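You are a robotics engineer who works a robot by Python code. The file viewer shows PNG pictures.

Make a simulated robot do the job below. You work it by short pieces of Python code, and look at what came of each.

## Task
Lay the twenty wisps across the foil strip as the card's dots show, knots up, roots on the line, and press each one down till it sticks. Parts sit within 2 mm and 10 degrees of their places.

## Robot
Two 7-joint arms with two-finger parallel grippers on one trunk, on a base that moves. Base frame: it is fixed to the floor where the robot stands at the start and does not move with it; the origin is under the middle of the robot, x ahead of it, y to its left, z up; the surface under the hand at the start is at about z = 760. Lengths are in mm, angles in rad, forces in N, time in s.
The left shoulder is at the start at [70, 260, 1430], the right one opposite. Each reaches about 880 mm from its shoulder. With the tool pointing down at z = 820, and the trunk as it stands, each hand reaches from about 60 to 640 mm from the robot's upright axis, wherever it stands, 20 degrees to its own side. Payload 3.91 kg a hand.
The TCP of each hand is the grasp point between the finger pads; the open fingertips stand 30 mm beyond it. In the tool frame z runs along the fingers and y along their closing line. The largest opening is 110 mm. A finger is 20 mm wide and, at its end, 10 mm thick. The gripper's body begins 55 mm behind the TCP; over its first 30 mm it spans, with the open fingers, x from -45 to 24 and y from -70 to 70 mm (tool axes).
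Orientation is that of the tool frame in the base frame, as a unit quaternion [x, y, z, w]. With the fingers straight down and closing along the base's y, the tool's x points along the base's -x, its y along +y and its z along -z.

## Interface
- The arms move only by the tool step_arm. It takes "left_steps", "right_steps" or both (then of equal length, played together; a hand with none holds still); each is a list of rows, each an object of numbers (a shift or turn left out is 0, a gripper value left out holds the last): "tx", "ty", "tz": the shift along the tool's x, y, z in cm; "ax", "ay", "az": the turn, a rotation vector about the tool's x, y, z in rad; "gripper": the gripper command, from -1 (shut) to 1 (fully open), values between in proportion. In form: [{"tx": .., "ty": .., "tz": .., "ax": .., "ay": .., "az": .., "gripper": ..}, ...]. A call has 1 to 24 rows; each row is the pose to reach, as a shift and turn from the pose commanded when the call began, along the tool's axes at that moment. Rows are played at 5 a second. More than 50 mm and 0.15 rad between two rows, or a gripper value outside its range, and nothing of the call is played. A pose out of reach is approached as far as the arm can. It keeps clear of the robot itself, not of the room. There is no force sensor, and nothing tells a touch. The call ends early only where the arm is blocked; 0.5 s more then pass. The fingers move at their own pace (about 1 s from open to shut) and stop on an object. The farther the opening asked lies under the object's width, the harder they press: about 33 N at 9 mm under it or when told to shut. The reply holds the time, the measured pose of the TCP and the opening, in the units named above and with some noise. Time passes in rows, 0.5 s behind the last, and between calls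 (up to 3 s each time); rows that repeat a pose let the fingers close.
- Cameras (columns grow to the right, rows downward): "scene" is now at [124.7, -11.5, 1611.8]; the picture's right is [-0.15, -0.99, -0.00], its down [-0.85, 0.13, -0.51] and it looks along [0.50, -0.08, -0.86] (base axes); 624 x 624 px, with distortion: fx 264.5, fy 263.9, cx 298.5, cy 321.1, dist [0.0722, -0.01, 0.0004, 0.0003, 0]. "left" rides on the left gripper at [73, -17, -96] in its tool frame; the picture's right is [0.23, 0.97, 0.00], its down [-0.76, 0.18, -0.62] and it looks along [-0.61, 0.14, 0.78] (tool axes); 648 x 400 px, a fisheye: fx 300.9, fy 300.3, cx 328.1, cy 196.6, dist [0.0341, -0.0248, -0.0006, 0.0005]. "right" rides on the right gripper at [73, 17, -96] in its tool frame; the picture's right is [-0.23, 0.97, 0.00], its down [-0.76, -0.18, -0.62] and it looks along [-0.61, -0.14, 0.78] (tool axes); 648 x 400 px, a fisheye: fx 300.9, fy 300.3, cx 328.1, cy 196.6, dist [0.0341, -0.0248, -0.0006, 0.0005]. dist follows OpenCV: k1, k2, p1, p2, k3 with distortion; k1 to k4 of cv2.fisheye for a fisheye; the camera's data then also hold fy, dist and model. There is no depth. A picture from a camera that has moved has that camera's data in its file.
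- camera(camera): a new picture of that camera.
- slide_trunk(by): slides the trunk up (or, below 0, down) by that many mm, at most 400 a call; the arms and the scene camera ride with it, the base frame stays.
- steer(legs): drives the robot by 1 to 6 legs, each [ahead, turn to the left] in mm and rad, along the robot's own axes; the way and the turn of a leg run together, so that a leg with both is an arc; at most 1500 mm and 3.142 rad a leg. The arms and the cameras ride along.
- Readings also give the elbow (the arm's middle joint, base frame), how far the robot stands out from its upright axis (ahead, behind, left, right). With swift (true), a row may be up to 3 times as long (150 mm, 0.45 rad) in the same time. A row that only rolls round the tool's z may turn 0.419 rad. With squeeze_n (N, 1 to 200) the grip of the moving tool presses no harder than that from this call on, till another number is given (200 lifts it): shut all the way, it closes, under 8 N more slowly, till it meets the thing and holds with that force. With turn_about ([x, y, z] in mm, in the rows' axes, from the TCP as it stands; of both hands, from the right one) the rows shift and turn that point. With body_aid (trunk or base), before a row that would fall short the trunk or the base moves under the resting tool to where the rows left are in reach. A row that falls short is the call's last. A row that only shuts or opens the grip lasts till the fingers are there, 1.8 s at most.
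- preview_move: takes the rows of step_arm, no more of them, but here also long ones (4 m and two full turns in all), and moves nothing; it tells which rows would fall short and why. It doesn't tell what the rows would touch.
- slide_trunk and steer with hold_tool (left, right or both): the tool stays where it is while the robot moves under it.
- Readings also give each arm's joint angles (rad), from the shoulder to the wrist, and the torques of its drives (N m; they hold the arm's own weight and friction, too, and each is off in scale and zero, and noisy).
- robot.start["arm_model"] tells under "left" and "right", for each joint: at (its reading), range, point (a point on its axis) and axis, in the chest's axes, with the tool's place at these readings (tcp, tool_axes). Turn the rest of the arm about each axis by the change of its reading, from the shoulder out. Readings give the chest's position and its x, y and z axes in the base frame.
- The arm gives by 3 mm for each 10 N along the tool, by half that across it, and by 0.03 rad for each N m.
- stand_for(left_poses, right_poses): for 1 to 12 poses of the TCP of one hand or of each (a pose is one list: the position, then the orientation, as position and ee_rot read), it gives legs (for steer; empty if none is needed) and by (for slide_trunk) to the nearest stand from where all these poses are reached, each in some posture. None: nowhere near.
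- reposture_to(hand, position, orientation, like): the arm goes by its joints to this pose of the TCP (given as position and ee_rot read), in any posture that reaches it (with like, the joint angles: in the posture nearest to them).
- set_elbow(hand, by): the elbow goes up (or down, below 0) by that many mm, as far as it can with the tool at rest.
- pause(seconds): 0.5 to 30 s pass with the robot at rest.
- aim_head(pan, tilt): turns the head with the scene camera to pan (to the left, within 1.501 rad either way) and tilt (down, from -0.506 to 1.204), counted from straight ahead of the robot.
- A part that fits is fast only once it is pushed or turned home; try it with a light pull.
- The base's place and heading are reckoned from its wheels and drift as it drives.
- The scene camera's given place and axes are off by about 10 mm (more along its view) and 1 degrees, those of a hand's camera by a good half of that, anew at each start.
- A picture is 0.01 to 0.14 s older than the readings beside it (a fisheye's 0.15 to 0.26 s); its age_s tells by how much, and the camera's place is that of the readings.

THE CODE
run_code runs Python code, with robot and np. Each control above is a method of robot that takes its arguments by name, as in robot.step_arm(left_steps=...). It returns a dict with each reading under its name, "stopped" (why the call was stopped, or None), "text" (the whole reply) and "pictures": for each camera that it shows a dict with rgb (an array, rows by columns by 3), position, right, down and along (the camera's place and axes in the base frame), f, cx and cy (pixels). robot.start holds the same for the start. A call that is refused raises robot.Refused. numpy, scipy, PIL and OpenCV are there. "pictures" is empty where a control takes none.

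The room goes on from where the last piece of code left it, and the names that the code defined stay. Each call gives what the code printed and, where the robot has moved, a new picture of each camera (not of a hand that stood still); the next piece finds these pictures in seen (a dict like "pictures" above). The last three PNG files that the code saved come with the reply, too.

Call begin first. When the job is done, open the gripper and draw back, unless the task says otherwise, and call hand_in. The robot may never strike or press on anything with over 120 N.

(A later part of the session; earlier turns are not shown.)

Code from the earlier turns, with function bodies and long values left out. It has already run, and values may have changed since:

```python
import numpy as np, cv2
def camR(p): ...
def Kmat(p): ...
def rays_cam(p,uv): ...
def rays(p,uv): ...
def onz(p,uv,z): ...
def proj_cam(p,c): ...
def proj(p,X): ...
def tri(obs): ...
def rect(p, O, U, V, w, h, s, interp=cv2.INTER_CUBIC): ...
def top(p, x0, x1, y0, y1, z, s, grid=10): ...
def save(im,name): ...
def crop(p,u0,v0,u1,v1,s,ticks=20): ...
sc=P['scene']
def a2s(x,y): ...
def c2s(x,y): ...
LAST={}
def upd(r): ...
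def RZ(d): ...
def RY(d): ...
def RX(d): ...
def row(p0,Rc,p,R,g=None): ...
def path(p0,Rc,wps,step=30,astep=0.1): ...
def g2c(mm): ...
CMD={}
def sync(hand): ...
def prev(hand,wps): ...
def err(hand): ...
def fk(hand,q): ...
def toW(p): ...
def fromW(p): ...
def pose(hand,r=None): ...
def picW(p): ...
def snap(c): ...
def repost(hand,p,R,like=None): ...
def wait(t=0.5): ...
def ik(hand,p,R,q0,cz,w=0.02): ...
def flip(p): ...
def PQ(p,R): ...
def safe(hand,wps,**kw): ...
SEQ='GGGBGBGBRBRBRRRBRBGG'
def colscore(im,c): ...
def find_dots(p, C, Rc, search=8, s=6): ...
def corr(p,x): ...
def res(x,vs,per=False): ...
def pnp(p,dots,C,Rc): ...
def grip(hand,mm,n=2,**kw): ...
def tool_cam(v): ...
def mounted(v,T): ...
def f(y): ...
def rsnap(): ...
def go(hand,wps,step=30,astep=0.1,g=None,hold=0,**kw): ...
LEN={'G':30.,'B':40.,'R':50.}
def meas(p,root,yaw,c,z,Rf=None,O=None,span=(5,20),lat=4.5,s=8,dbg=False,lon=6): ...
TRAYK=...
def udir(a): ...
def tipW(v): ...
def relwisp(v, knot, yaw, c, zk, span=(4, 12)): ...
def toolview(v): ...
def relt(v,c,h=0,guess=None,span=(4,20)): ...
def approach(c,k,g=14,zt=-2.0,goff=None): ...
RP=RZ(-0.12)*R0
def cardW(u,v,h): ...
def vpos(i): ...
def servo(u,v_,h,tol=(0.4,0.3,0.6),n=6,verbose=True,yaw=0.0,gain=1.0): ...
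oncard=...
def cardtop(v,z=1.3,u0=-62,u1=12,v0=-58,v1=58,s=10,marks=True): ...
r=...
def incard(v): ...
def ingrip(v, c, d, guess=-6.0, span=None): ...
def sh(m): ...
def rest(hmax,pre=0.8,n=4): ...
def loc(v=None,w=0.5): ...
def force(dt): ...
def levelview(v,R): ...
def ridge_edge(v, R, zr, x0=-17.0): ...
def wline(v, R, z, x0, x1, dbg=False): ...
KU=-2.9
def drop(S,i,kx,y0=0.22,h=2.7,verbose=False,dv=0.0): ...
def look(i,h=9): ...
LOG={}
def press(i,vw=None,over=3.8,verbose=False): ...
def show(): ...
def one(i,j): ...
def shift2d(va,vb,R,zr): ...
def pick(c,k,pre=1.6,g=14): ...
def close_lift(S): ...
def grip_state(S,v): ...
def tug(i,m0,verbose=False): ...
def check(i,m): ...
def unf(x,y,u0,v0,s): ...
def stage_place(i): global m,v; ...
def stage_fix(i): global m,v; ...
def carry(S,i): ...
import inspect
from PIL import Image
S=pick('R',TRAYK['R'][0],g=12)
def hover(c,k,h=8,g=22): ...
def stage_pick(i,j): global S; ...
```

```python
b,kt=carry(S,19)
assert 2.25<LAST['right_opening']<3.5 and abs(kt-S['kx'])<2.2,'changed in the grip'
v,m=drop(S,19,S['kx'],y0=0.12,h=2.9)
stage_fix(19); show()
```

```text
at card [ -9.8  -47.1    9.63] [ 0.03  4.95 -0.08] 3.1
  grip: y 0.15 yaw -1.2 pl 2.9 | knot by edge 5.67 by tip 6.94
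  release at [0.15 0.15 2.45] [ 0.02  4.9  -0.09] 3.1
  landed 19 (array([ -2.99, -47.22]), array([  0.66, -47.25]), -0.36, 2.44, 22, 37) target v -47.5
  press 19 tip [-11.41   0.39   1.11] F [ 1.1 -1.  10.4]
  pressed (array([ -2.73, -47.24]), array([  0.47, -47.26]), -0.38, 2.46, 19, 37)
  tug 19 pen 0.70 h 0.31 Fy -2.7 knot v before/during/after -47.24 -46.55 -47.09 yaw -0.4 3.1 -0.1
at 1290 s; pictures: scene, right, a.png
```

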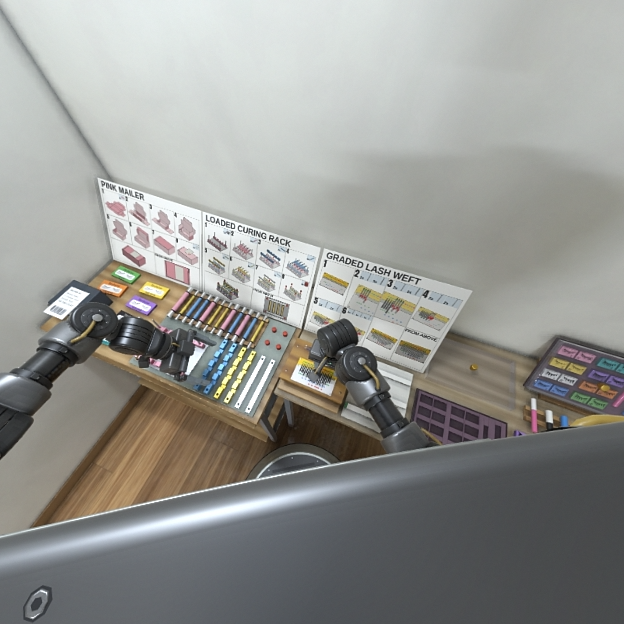

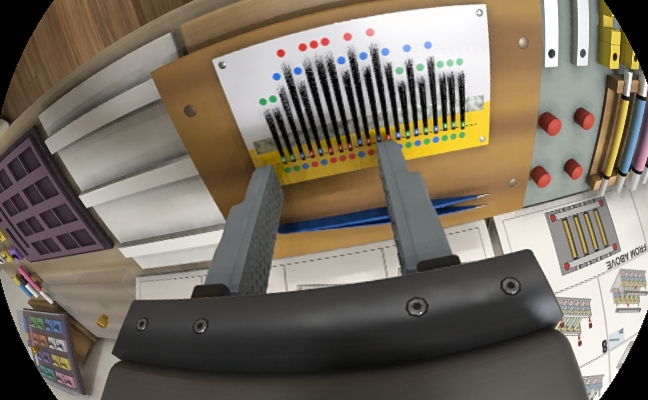

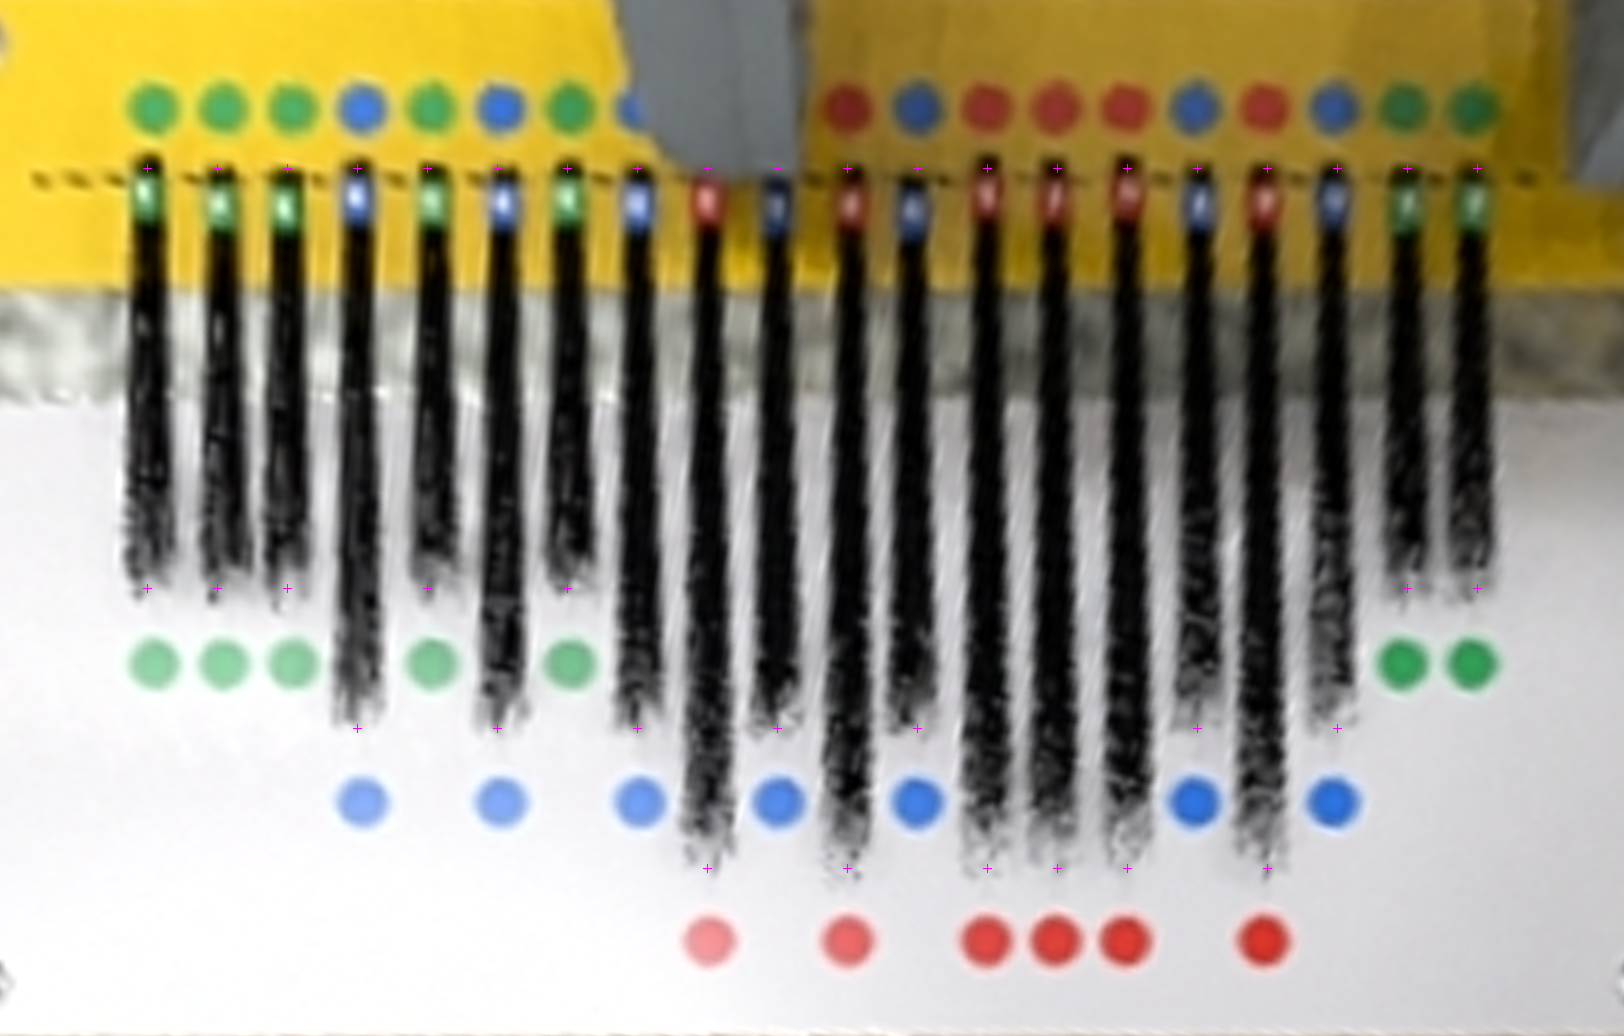

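```python
p,Rc=CMD['right']; go('right',[(p+[0,0,8],Rc)],hold=1)
safe('right',[(cardW(12,0,0)+[0,0,16],RP)],g=110,hold=3)
res=[]
for rep in range(3):
    tip,ang,v=loc(); row=[]
    for i in range(20):
        m=oncard(v,i,span=(4,LEN[SEQ[i]]-8))
        row.append([m['knot'][0]-KU,m['knot'][1]-vpos(i),m['yaw']] if m else [np.nan]*3)
    res.append(row)
res=np.nanmean(np.array(res),0); print(tip.round(1),ang.round(1),KU)
for i in range(20): print(i,SEQ[i],res[i].round(2))
print('max',np.nanmax(abs(res),0).round(2)); print(sorted(LOG))
save(cardtop(v,s=14),'a.png')
```

```text
[11.2 -0.5 16.7] [-0.1 -0.1 -0. ] -2.9
0 G [0.82 0.07 0.51]
1 G [-0.05 -0.31  0.52]
2 G [-0.14  0.1  -0.06]
3 B [ 0.55  0.02 -0.  ]
4 G [ 0.37 -0.41 -0.07]
5 B [ 0.15 -0.4  -0.32]
6 G [ 0.4  -0.06  0.05]
7 B [ 0.11 -0.04 -0.09]
8 R [-0.11  0.05  0.02]
9 B [-0.26  0.11 -0.08]
10 R [-0.29 -0.17 -0.26]
11 B [-0.49  0.43  0.06]
12 R [ 0.22  0.12 -0.04]
13 R [ 0.13  0.29 -0.09]
14 R [ 0.8   0.07 -0.05]
15 B [-0.02 -0.06 -0.  ]
16 R [-0.04  0.29 -0.56]
17 B [ 0.22  0.41 -0.16]
18 G [-0.07  0.19  0.46]
19 G [ 0.15  0.49 -0.18]
max [0.82 0.49 0.56]
[2, 3, 4, 5, 6, 7, 8, 9, 10, 11, 12, 13, 14, 15, 16, 17, 18, 19]
at 1294 s; pictures: scene, right, a.png
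```

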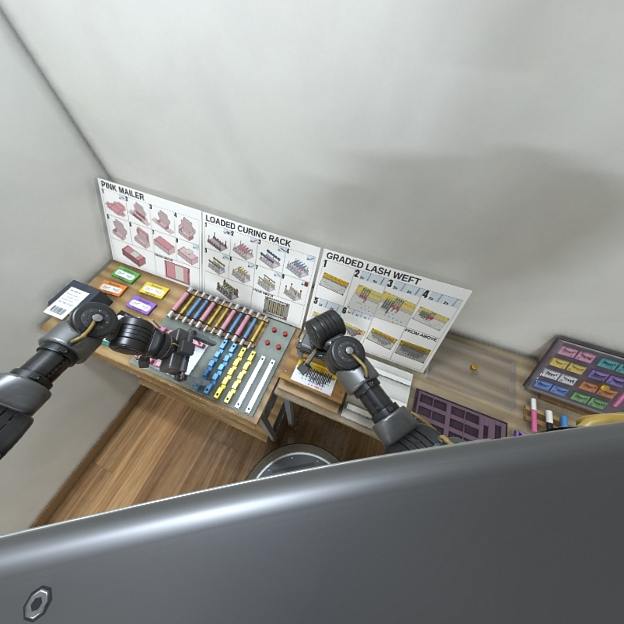

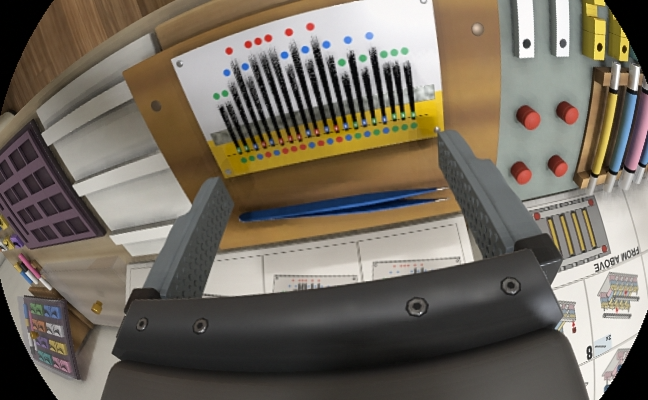

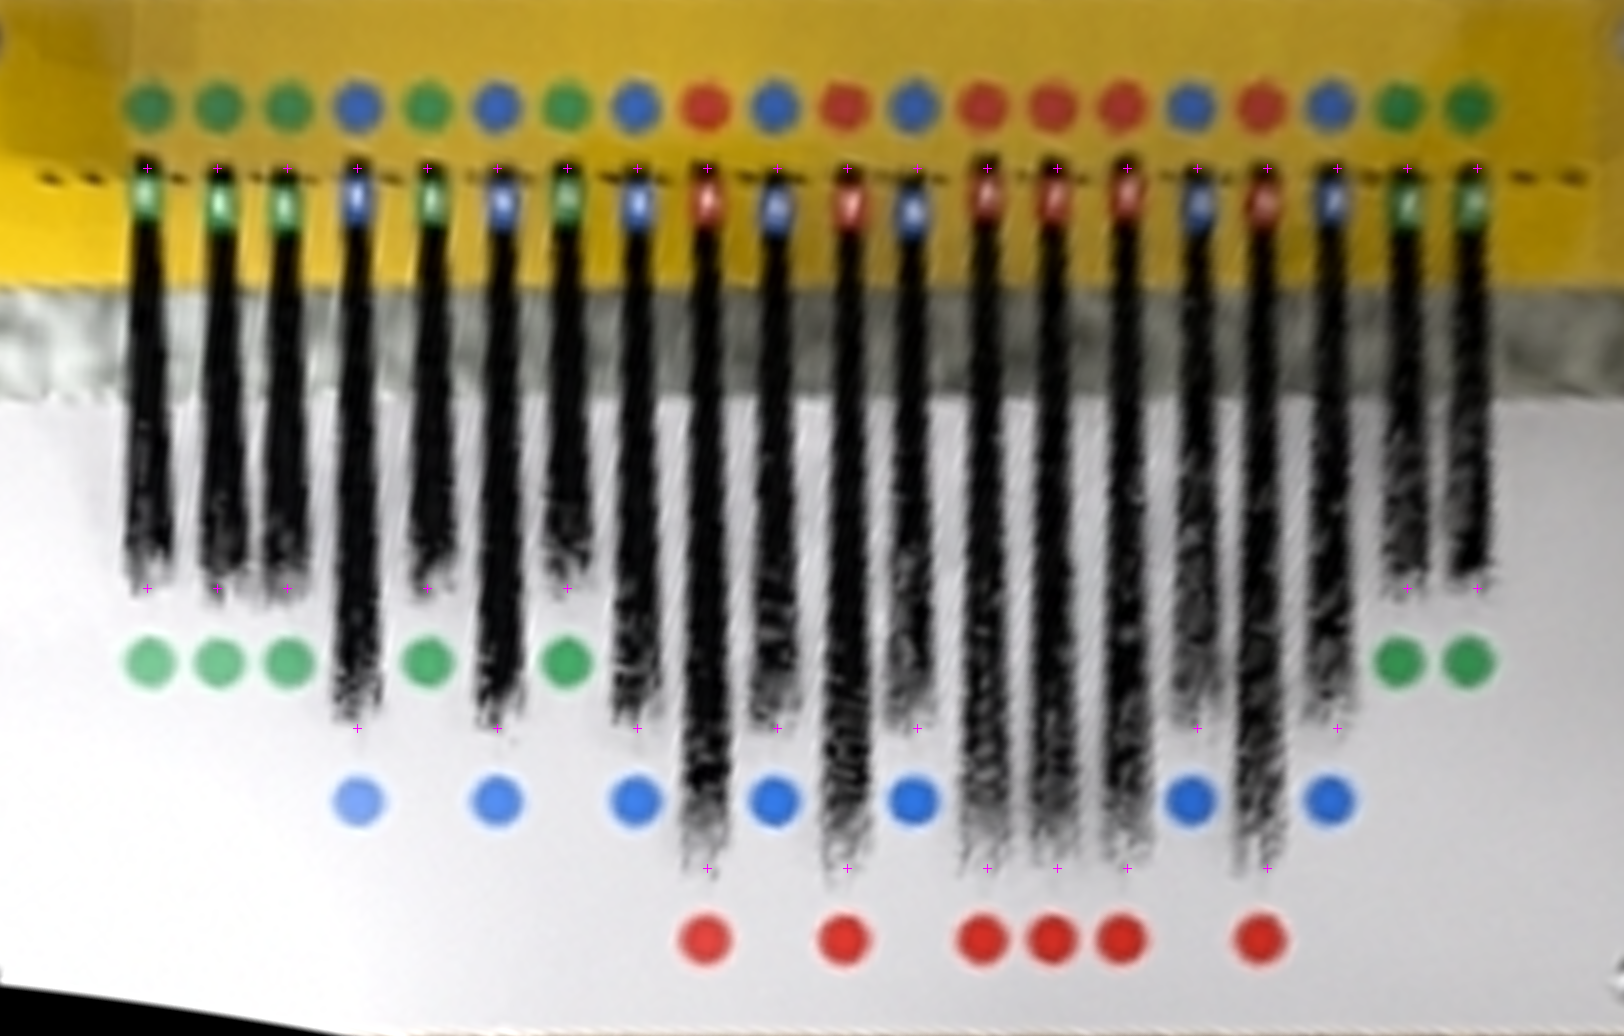

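```python
p,Rc=CMD['right']
safe('right',[([p[0],p[1],940],Rc),([370,-60,950],Rc)],g=110,hold=2)
r=robot.pause(seconds=2)
sc=robot.camera(camera='scene')['pictures']['scene']
Image.fromarray(sc['rgb']).crop((30,200,624,480)).resize((1782,840),Image.LANCZOS).save('s.png')
lf=robot.camera(camera='left')['pictures']['left']; Image.fromarray(lf['rgb']).save('l.png')
st=robot.start['pictures']['scene']; Image.fromarray(st['rgb']).resize((1248,1248),Image.LANCZOS).save('st.png')
print(r['text'][:900])
```

```text
Traceback (most recent call last):
  File "code110", line 2, in <module>
    safe('right',[([p[0],p[1],940],Rc),([370,-60,950],Rc)],g=110,hold=2)
    ~~~~^^^^^^^^^^^^^^^^^^^^^^^^^^^^^^^^^^^^^^^^^^^^^^^^^^^^^^^^^^^^^^^^
  File "code28", line 3, in safe
    t=prev(hand,wps)
TypeError: 'list' object is not callable
at 1294 s; pictures: none, as the robot has not moved
```

```python
print(type(prev))
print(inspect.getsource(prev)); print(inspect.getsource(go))
import linecache
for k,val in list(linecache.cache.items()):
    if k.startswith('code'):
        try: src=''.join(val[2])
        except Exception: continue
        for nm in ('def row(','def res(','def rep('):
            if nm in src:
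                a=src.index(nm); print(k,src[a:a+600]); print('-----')
```

```text
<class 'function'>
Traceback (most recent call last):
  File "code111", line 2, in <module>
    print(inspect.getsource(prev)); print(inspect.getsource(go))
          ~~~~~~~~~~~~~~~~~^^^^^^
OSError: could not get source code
at 1294 s; pictures: none, as the robot has not moved
```

```python
import dis
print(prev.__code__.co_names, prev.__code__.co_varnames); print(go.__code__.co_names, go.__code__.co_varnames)
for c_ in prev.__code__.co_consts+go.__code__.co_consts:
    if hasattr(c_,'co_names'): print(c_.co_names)
dis.dis(prev)
print({k:LAST[k] for k in LAST if k.startswith('right_') and 'joint' not in k}); print(CMD['right'][0],CMD['right'][1].as_quat())
```

```text
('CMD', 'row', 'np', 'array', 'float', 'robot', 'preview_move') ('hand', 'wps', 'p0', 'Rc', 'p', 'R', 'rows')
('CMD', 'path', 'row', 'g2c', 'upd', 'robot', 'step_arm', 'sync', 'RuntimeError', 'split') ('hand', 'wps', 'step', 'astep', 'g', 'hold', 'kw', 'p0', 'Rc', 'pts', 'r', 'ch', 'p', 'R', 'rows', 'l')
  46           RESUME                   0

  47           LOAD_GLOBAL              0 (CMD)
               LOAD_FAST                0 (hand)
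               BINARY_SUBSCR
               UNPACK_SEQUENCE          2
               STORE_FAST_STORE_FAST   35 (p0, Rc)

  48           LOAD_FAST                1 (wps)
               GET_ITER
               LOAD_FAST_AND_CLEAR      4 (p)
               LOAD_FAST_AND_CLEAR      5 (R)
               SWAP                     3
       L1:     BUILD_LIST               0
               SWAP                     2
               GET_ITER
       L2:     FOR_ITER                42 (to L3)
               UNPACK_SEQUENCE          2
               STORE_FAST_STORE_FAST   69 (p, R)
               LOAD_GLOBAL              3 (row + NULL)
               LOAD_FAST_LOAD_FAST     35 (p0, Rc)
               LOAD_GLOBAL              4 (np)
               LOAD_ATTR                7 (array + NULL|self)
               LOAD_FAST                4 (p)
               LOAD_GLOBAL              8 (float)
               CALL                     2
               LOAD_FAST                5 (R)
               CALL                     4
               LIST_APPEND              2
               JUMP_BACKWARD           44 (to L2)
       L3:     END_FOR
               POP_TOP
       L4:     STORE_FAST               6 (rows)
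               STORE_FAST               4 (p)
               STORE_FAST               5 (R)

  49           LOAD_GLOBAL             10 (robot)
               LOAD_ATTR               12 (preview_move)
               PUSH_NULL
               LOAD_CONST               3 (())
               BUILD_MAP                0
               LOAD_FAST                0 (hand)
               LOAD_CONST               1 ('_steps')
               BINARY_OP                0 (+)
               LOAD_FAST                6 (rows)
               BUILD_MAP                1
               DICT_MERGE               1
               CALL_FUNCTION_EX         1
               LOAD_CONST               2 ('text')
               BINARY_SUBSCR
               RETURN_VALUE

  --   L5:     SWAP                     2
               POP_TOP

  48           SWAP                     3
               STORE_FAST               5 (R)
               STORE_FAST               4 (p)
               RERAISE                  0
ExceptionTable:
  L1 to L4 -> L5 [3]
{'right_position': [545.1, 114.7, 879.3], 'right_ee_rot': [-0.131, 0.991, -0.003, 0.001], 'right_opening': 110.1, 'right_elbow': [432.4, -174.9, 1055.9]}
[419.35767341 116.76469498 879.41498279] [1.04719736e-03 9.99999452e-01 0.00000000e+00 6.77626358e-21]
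at 1294 s; pictures: none, as the robot has not moved
```

```python
def row(p0,Rc,p,R):
    d=Rc.inv().apply(np.array(p,float)-p0)/10; a=(Rc.inv()*R).as_rotvec()
    return dict(tx=float(d[0]),ty=float(d[1]),tz=float(d[2]),ax=float(a[0]),ay=float(a[1]),az=float(a[2]))
ins=list(dis.get_instructions(go))
for n_,x in enumerate(ins):
    if x.argval=='row': print([(y.opname,y.argrepr) for y in ins[n_:n_+32]])
p,Rc=CMD['right']; print(row(p,Rc,p+[0,0,60],Rc))
print(prev('right',[([p[0],p[1],940],Rc),([370,-60,950],Rc)]))
```

```text
[('LOAD_GLOBAL', 'row + NULL'), ('LOAD_FAST_LOAD_FAST', 'p0, Rc'), ('LOAD_FAST_LOAD_FAST', 'p, R'), ('LOAD_FAST', 'g'), ('POP_JUMP_IF_NOT_NONE', 'to L3'), ('LOAD_CONST', 'None'), ('JUMP_FORWARD', 'to L4'), ('LOAD_GLOBAL', 'g2c + NULL'), ('LOAD_FAST', 'g'), ('CALL', ''), ('CALL', ''), ('LIST_APPEND', ''), ('JUMP_BACKWARD', 'to L2'), ('END_FOR', ''), ('POP_TOP', ''), ('STORE_FAST', 'rows'), ('STORE_FAST', 'p'), ('STORE_FAST', 'R'), ('LOAD_GLOBAL', 'upd + NULL'), ('LOAD_GLOBAL', 'robot'), ('LOAD_ATTR', 'step_arm'), ('PUSH_NULL', ''), ('LOAD_CONST', '()'), ('BUILD_MAP', ''), ('LOAD_FAST', 'hand'), ('LOAD_CONST', "'_steps'"), ('BINARY_OP', '+'), ('LOAD_FAST', 'rows'), ('BUILD_MAP', ''), ('DICT_MERGE', ''), ('LOAD_FAST', 'kw'), ('DICT_MERGE', '')]
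{'tx': -8.13151183503897e-20, 'ty': 8.51530239387052e-23, 'tz': -6.0, 'ax': 0.0, 'ay': 0.0, 'az': 0.0}
every row is in reach
at 1294 s; pictures: scene
```

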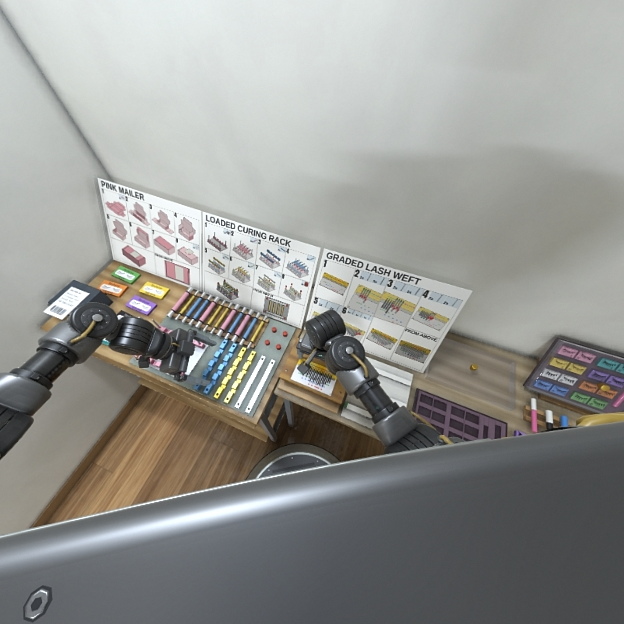

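```python
def row(p0,Rc,p,R,g=None):
    d=Rc.inv().apply(np.array(p,float)-p0)/10; a=(Rc.inv()*R).as_rotvec()
    o=dict(tx=float(d[0]),ty=float(d[1]),tz=float(d[2]),ax=float(a[0]),ay=float(a[1]),az=float(a[2]))
    if g is not None: o['gripper']=float(g)
    return o
p,Rc=CMD['right']
safe('right',[([p[0],p[1],940],Rc)],g=110,hold=1)
print(LAST['right_position'])
assert abs(LAST['right_position'][2]-940)<5
safe('right',[([375,-40,960],Rc)],g=110,hold=2)
r=robot.pause(seconds=2)
sc=robot.camera(camera='scene')['pictures']['scene']
Image.fromarray(sc['rgb']).crop((30,200,624,480)).resize((1782,840),Image.LANCZOS).save('s.png')
lf=robot.camera(camera='left')['pictures']['left']; Image.fromarray(lf['rgb']).save('l.png')
st=robot.start['pictures']['scene']; Image.fromarray(st['rgb']).resize((1248,1248),Image.LANCZOS).save('st.png')
print(r['text'][:900])
```

```text
[545.0, 114.6, 940.4]
time_s: 1298.8
left_position: [331.2, 373.1, 899.4]
left_ee_rot: [0.409, 0.861, -0.129, 0.274]
left_opening: 110.1
left_joint angles: [0.585, 0.574, -0.81, 1.283, -1.265, -0.15, 0.12]
left_joint torques: [18.64, 7.4, 5.36, 4.82, 0.04, 0.94, 0.14]
left_elbow: [27.4, 394.8, 1167.4]
right_position: [542.5, -47.9, 961.2]
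right_ee_rot: [-0.132, 0.991, 0.0, 0.002]
right_opening: 110.1
right_joint angles: [-0.267, 0.061, -0.147, 2.246, 0.042, -1.97, 0.679]
right_joint torques: [1.44, -0.11, 2.66, 7.45, 0.18, -0.04, 0.37]
right_elbow: [376.1, -292.7, 1056.4]
trunk travel left (down, up): [-941.0, -1.0]
robot x, y, heading: [170.8, -103.5, 0.826]
stands out: [536.0, 284.0, 529.0, 334.0]
chest position: [172.4, -105.2, 1430.7]
chest axes: [[0.6787, 0.7344, -0.0001], [-0.7344, 0.6787, -0.0001], [0.0, 0.0001, 1.0]]
head pan, tilt: [-0.15, 1.035]
at 1299 s; pictures: scene, right, s.png, l.png, st.png
```

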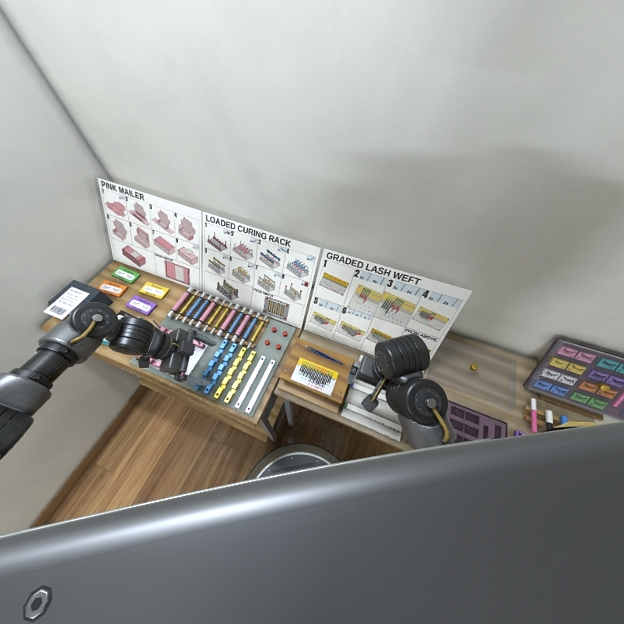

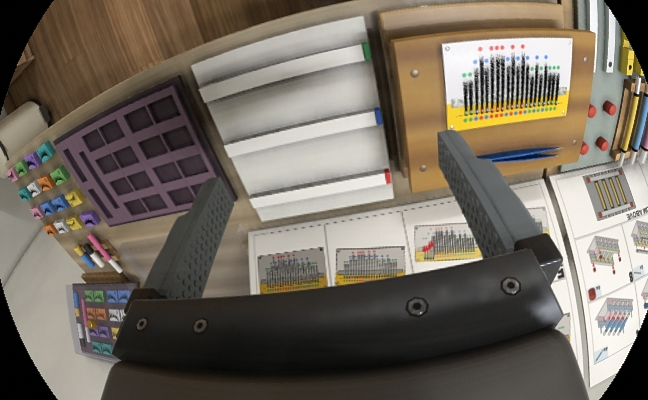

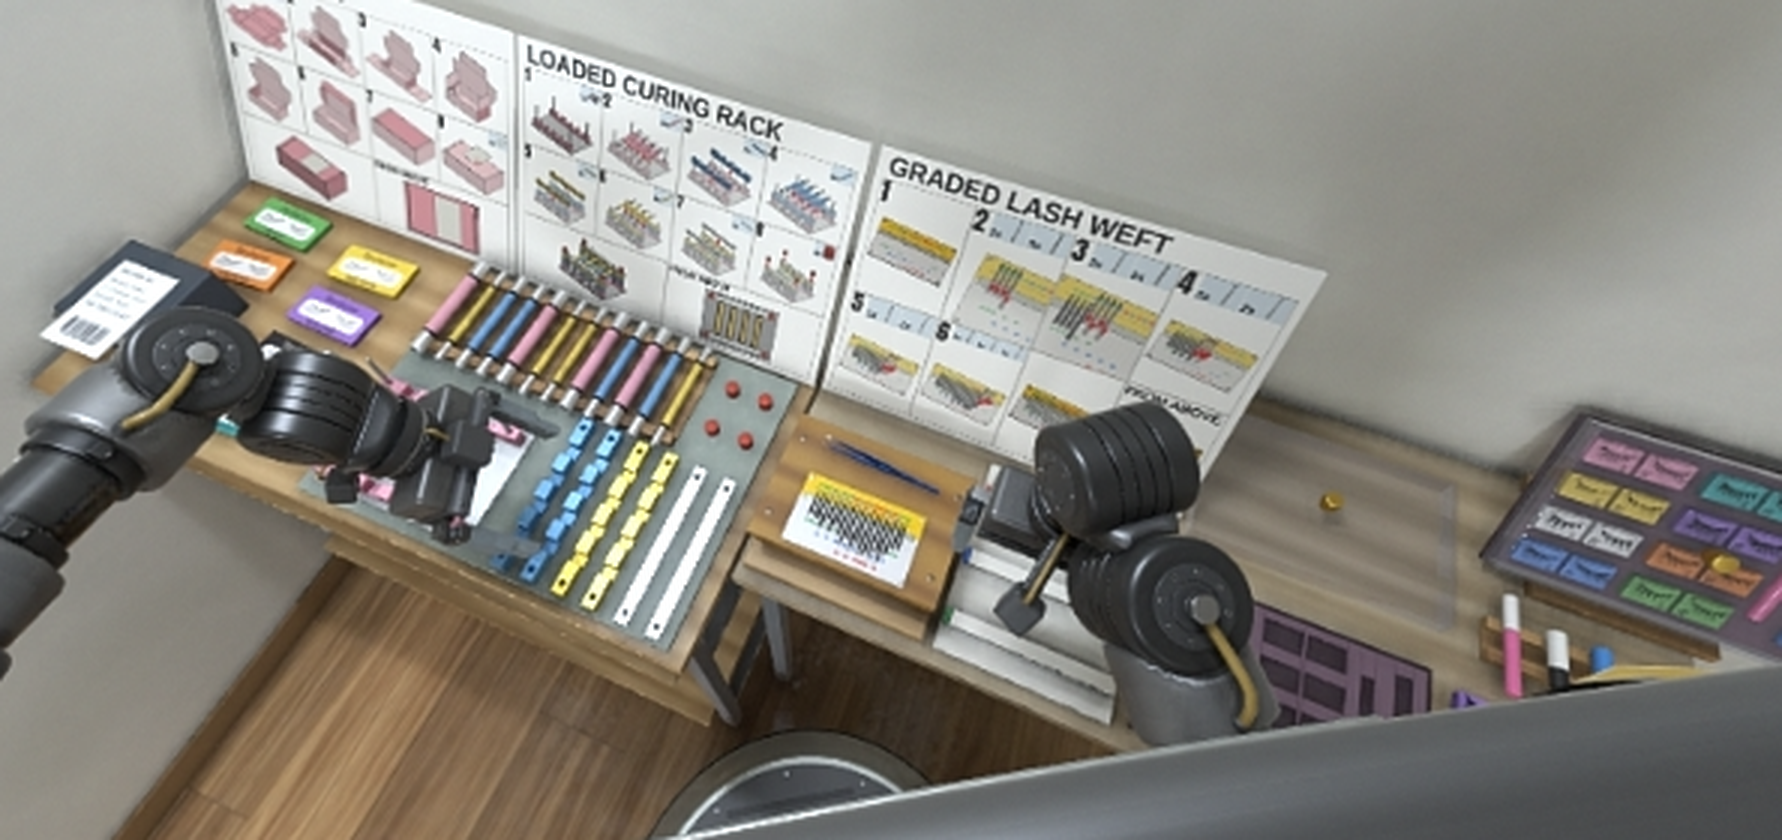

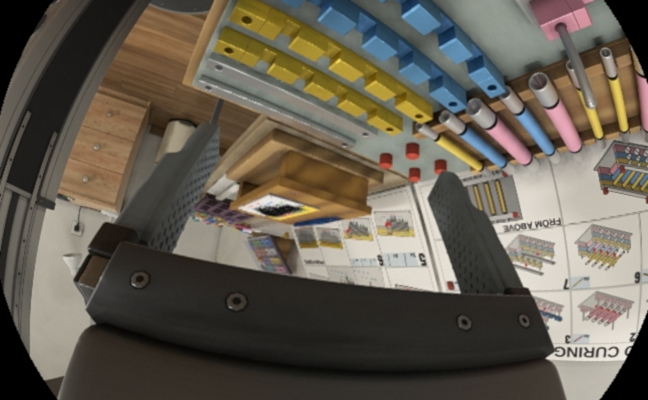

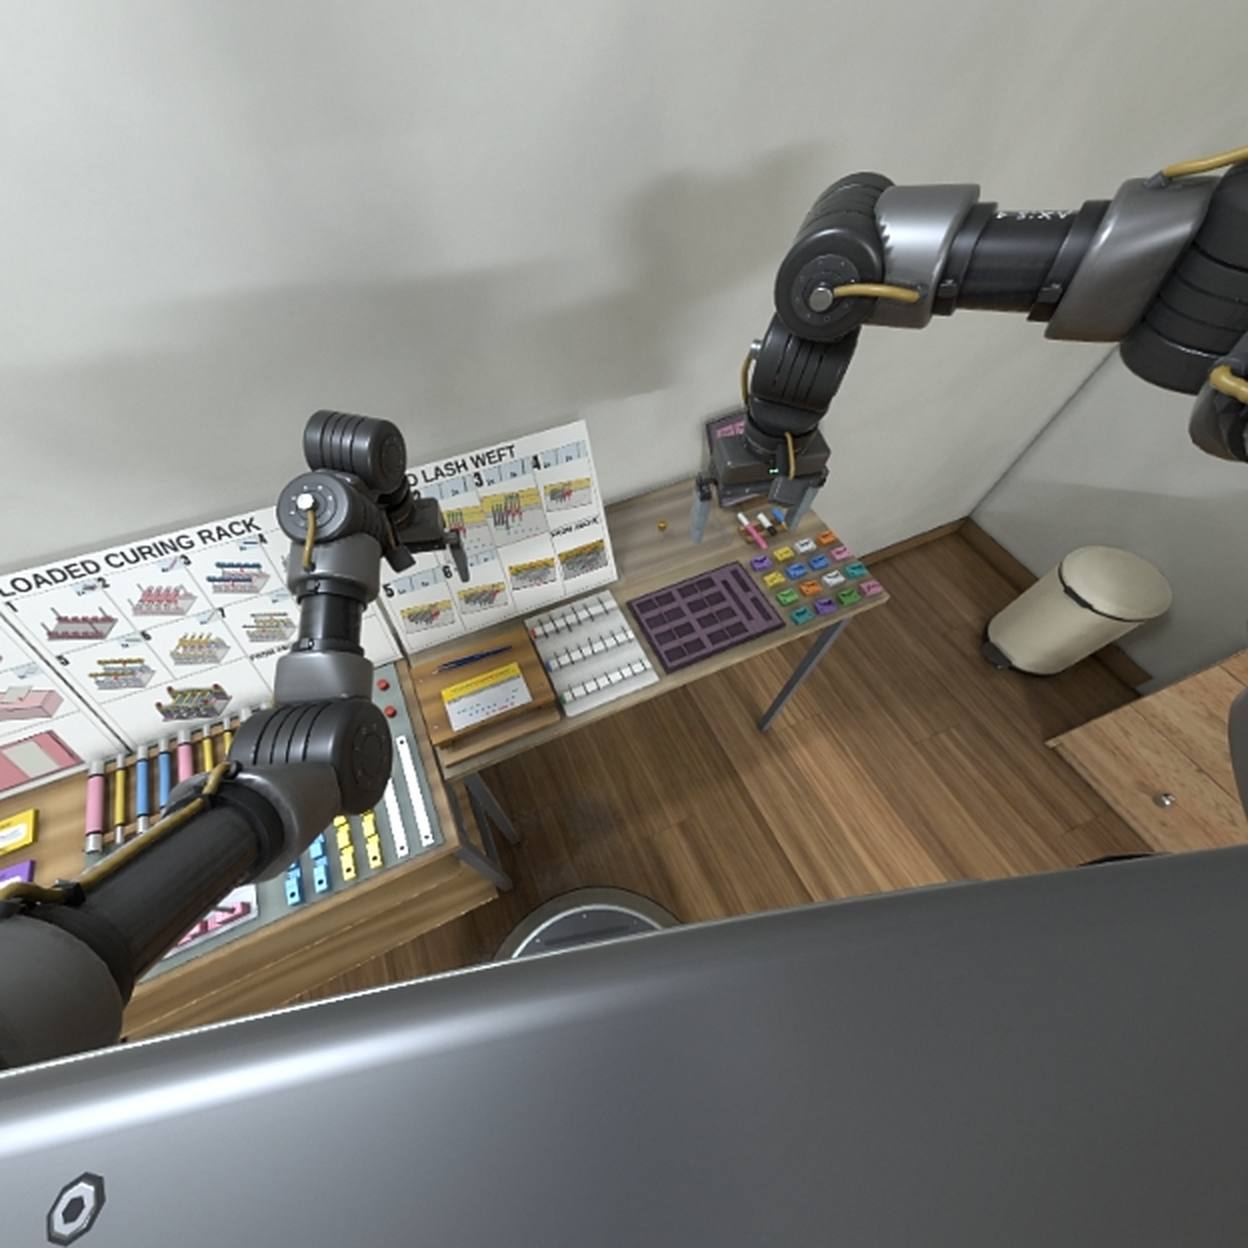

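Request:
hand_in()

```text
Handed in.
```

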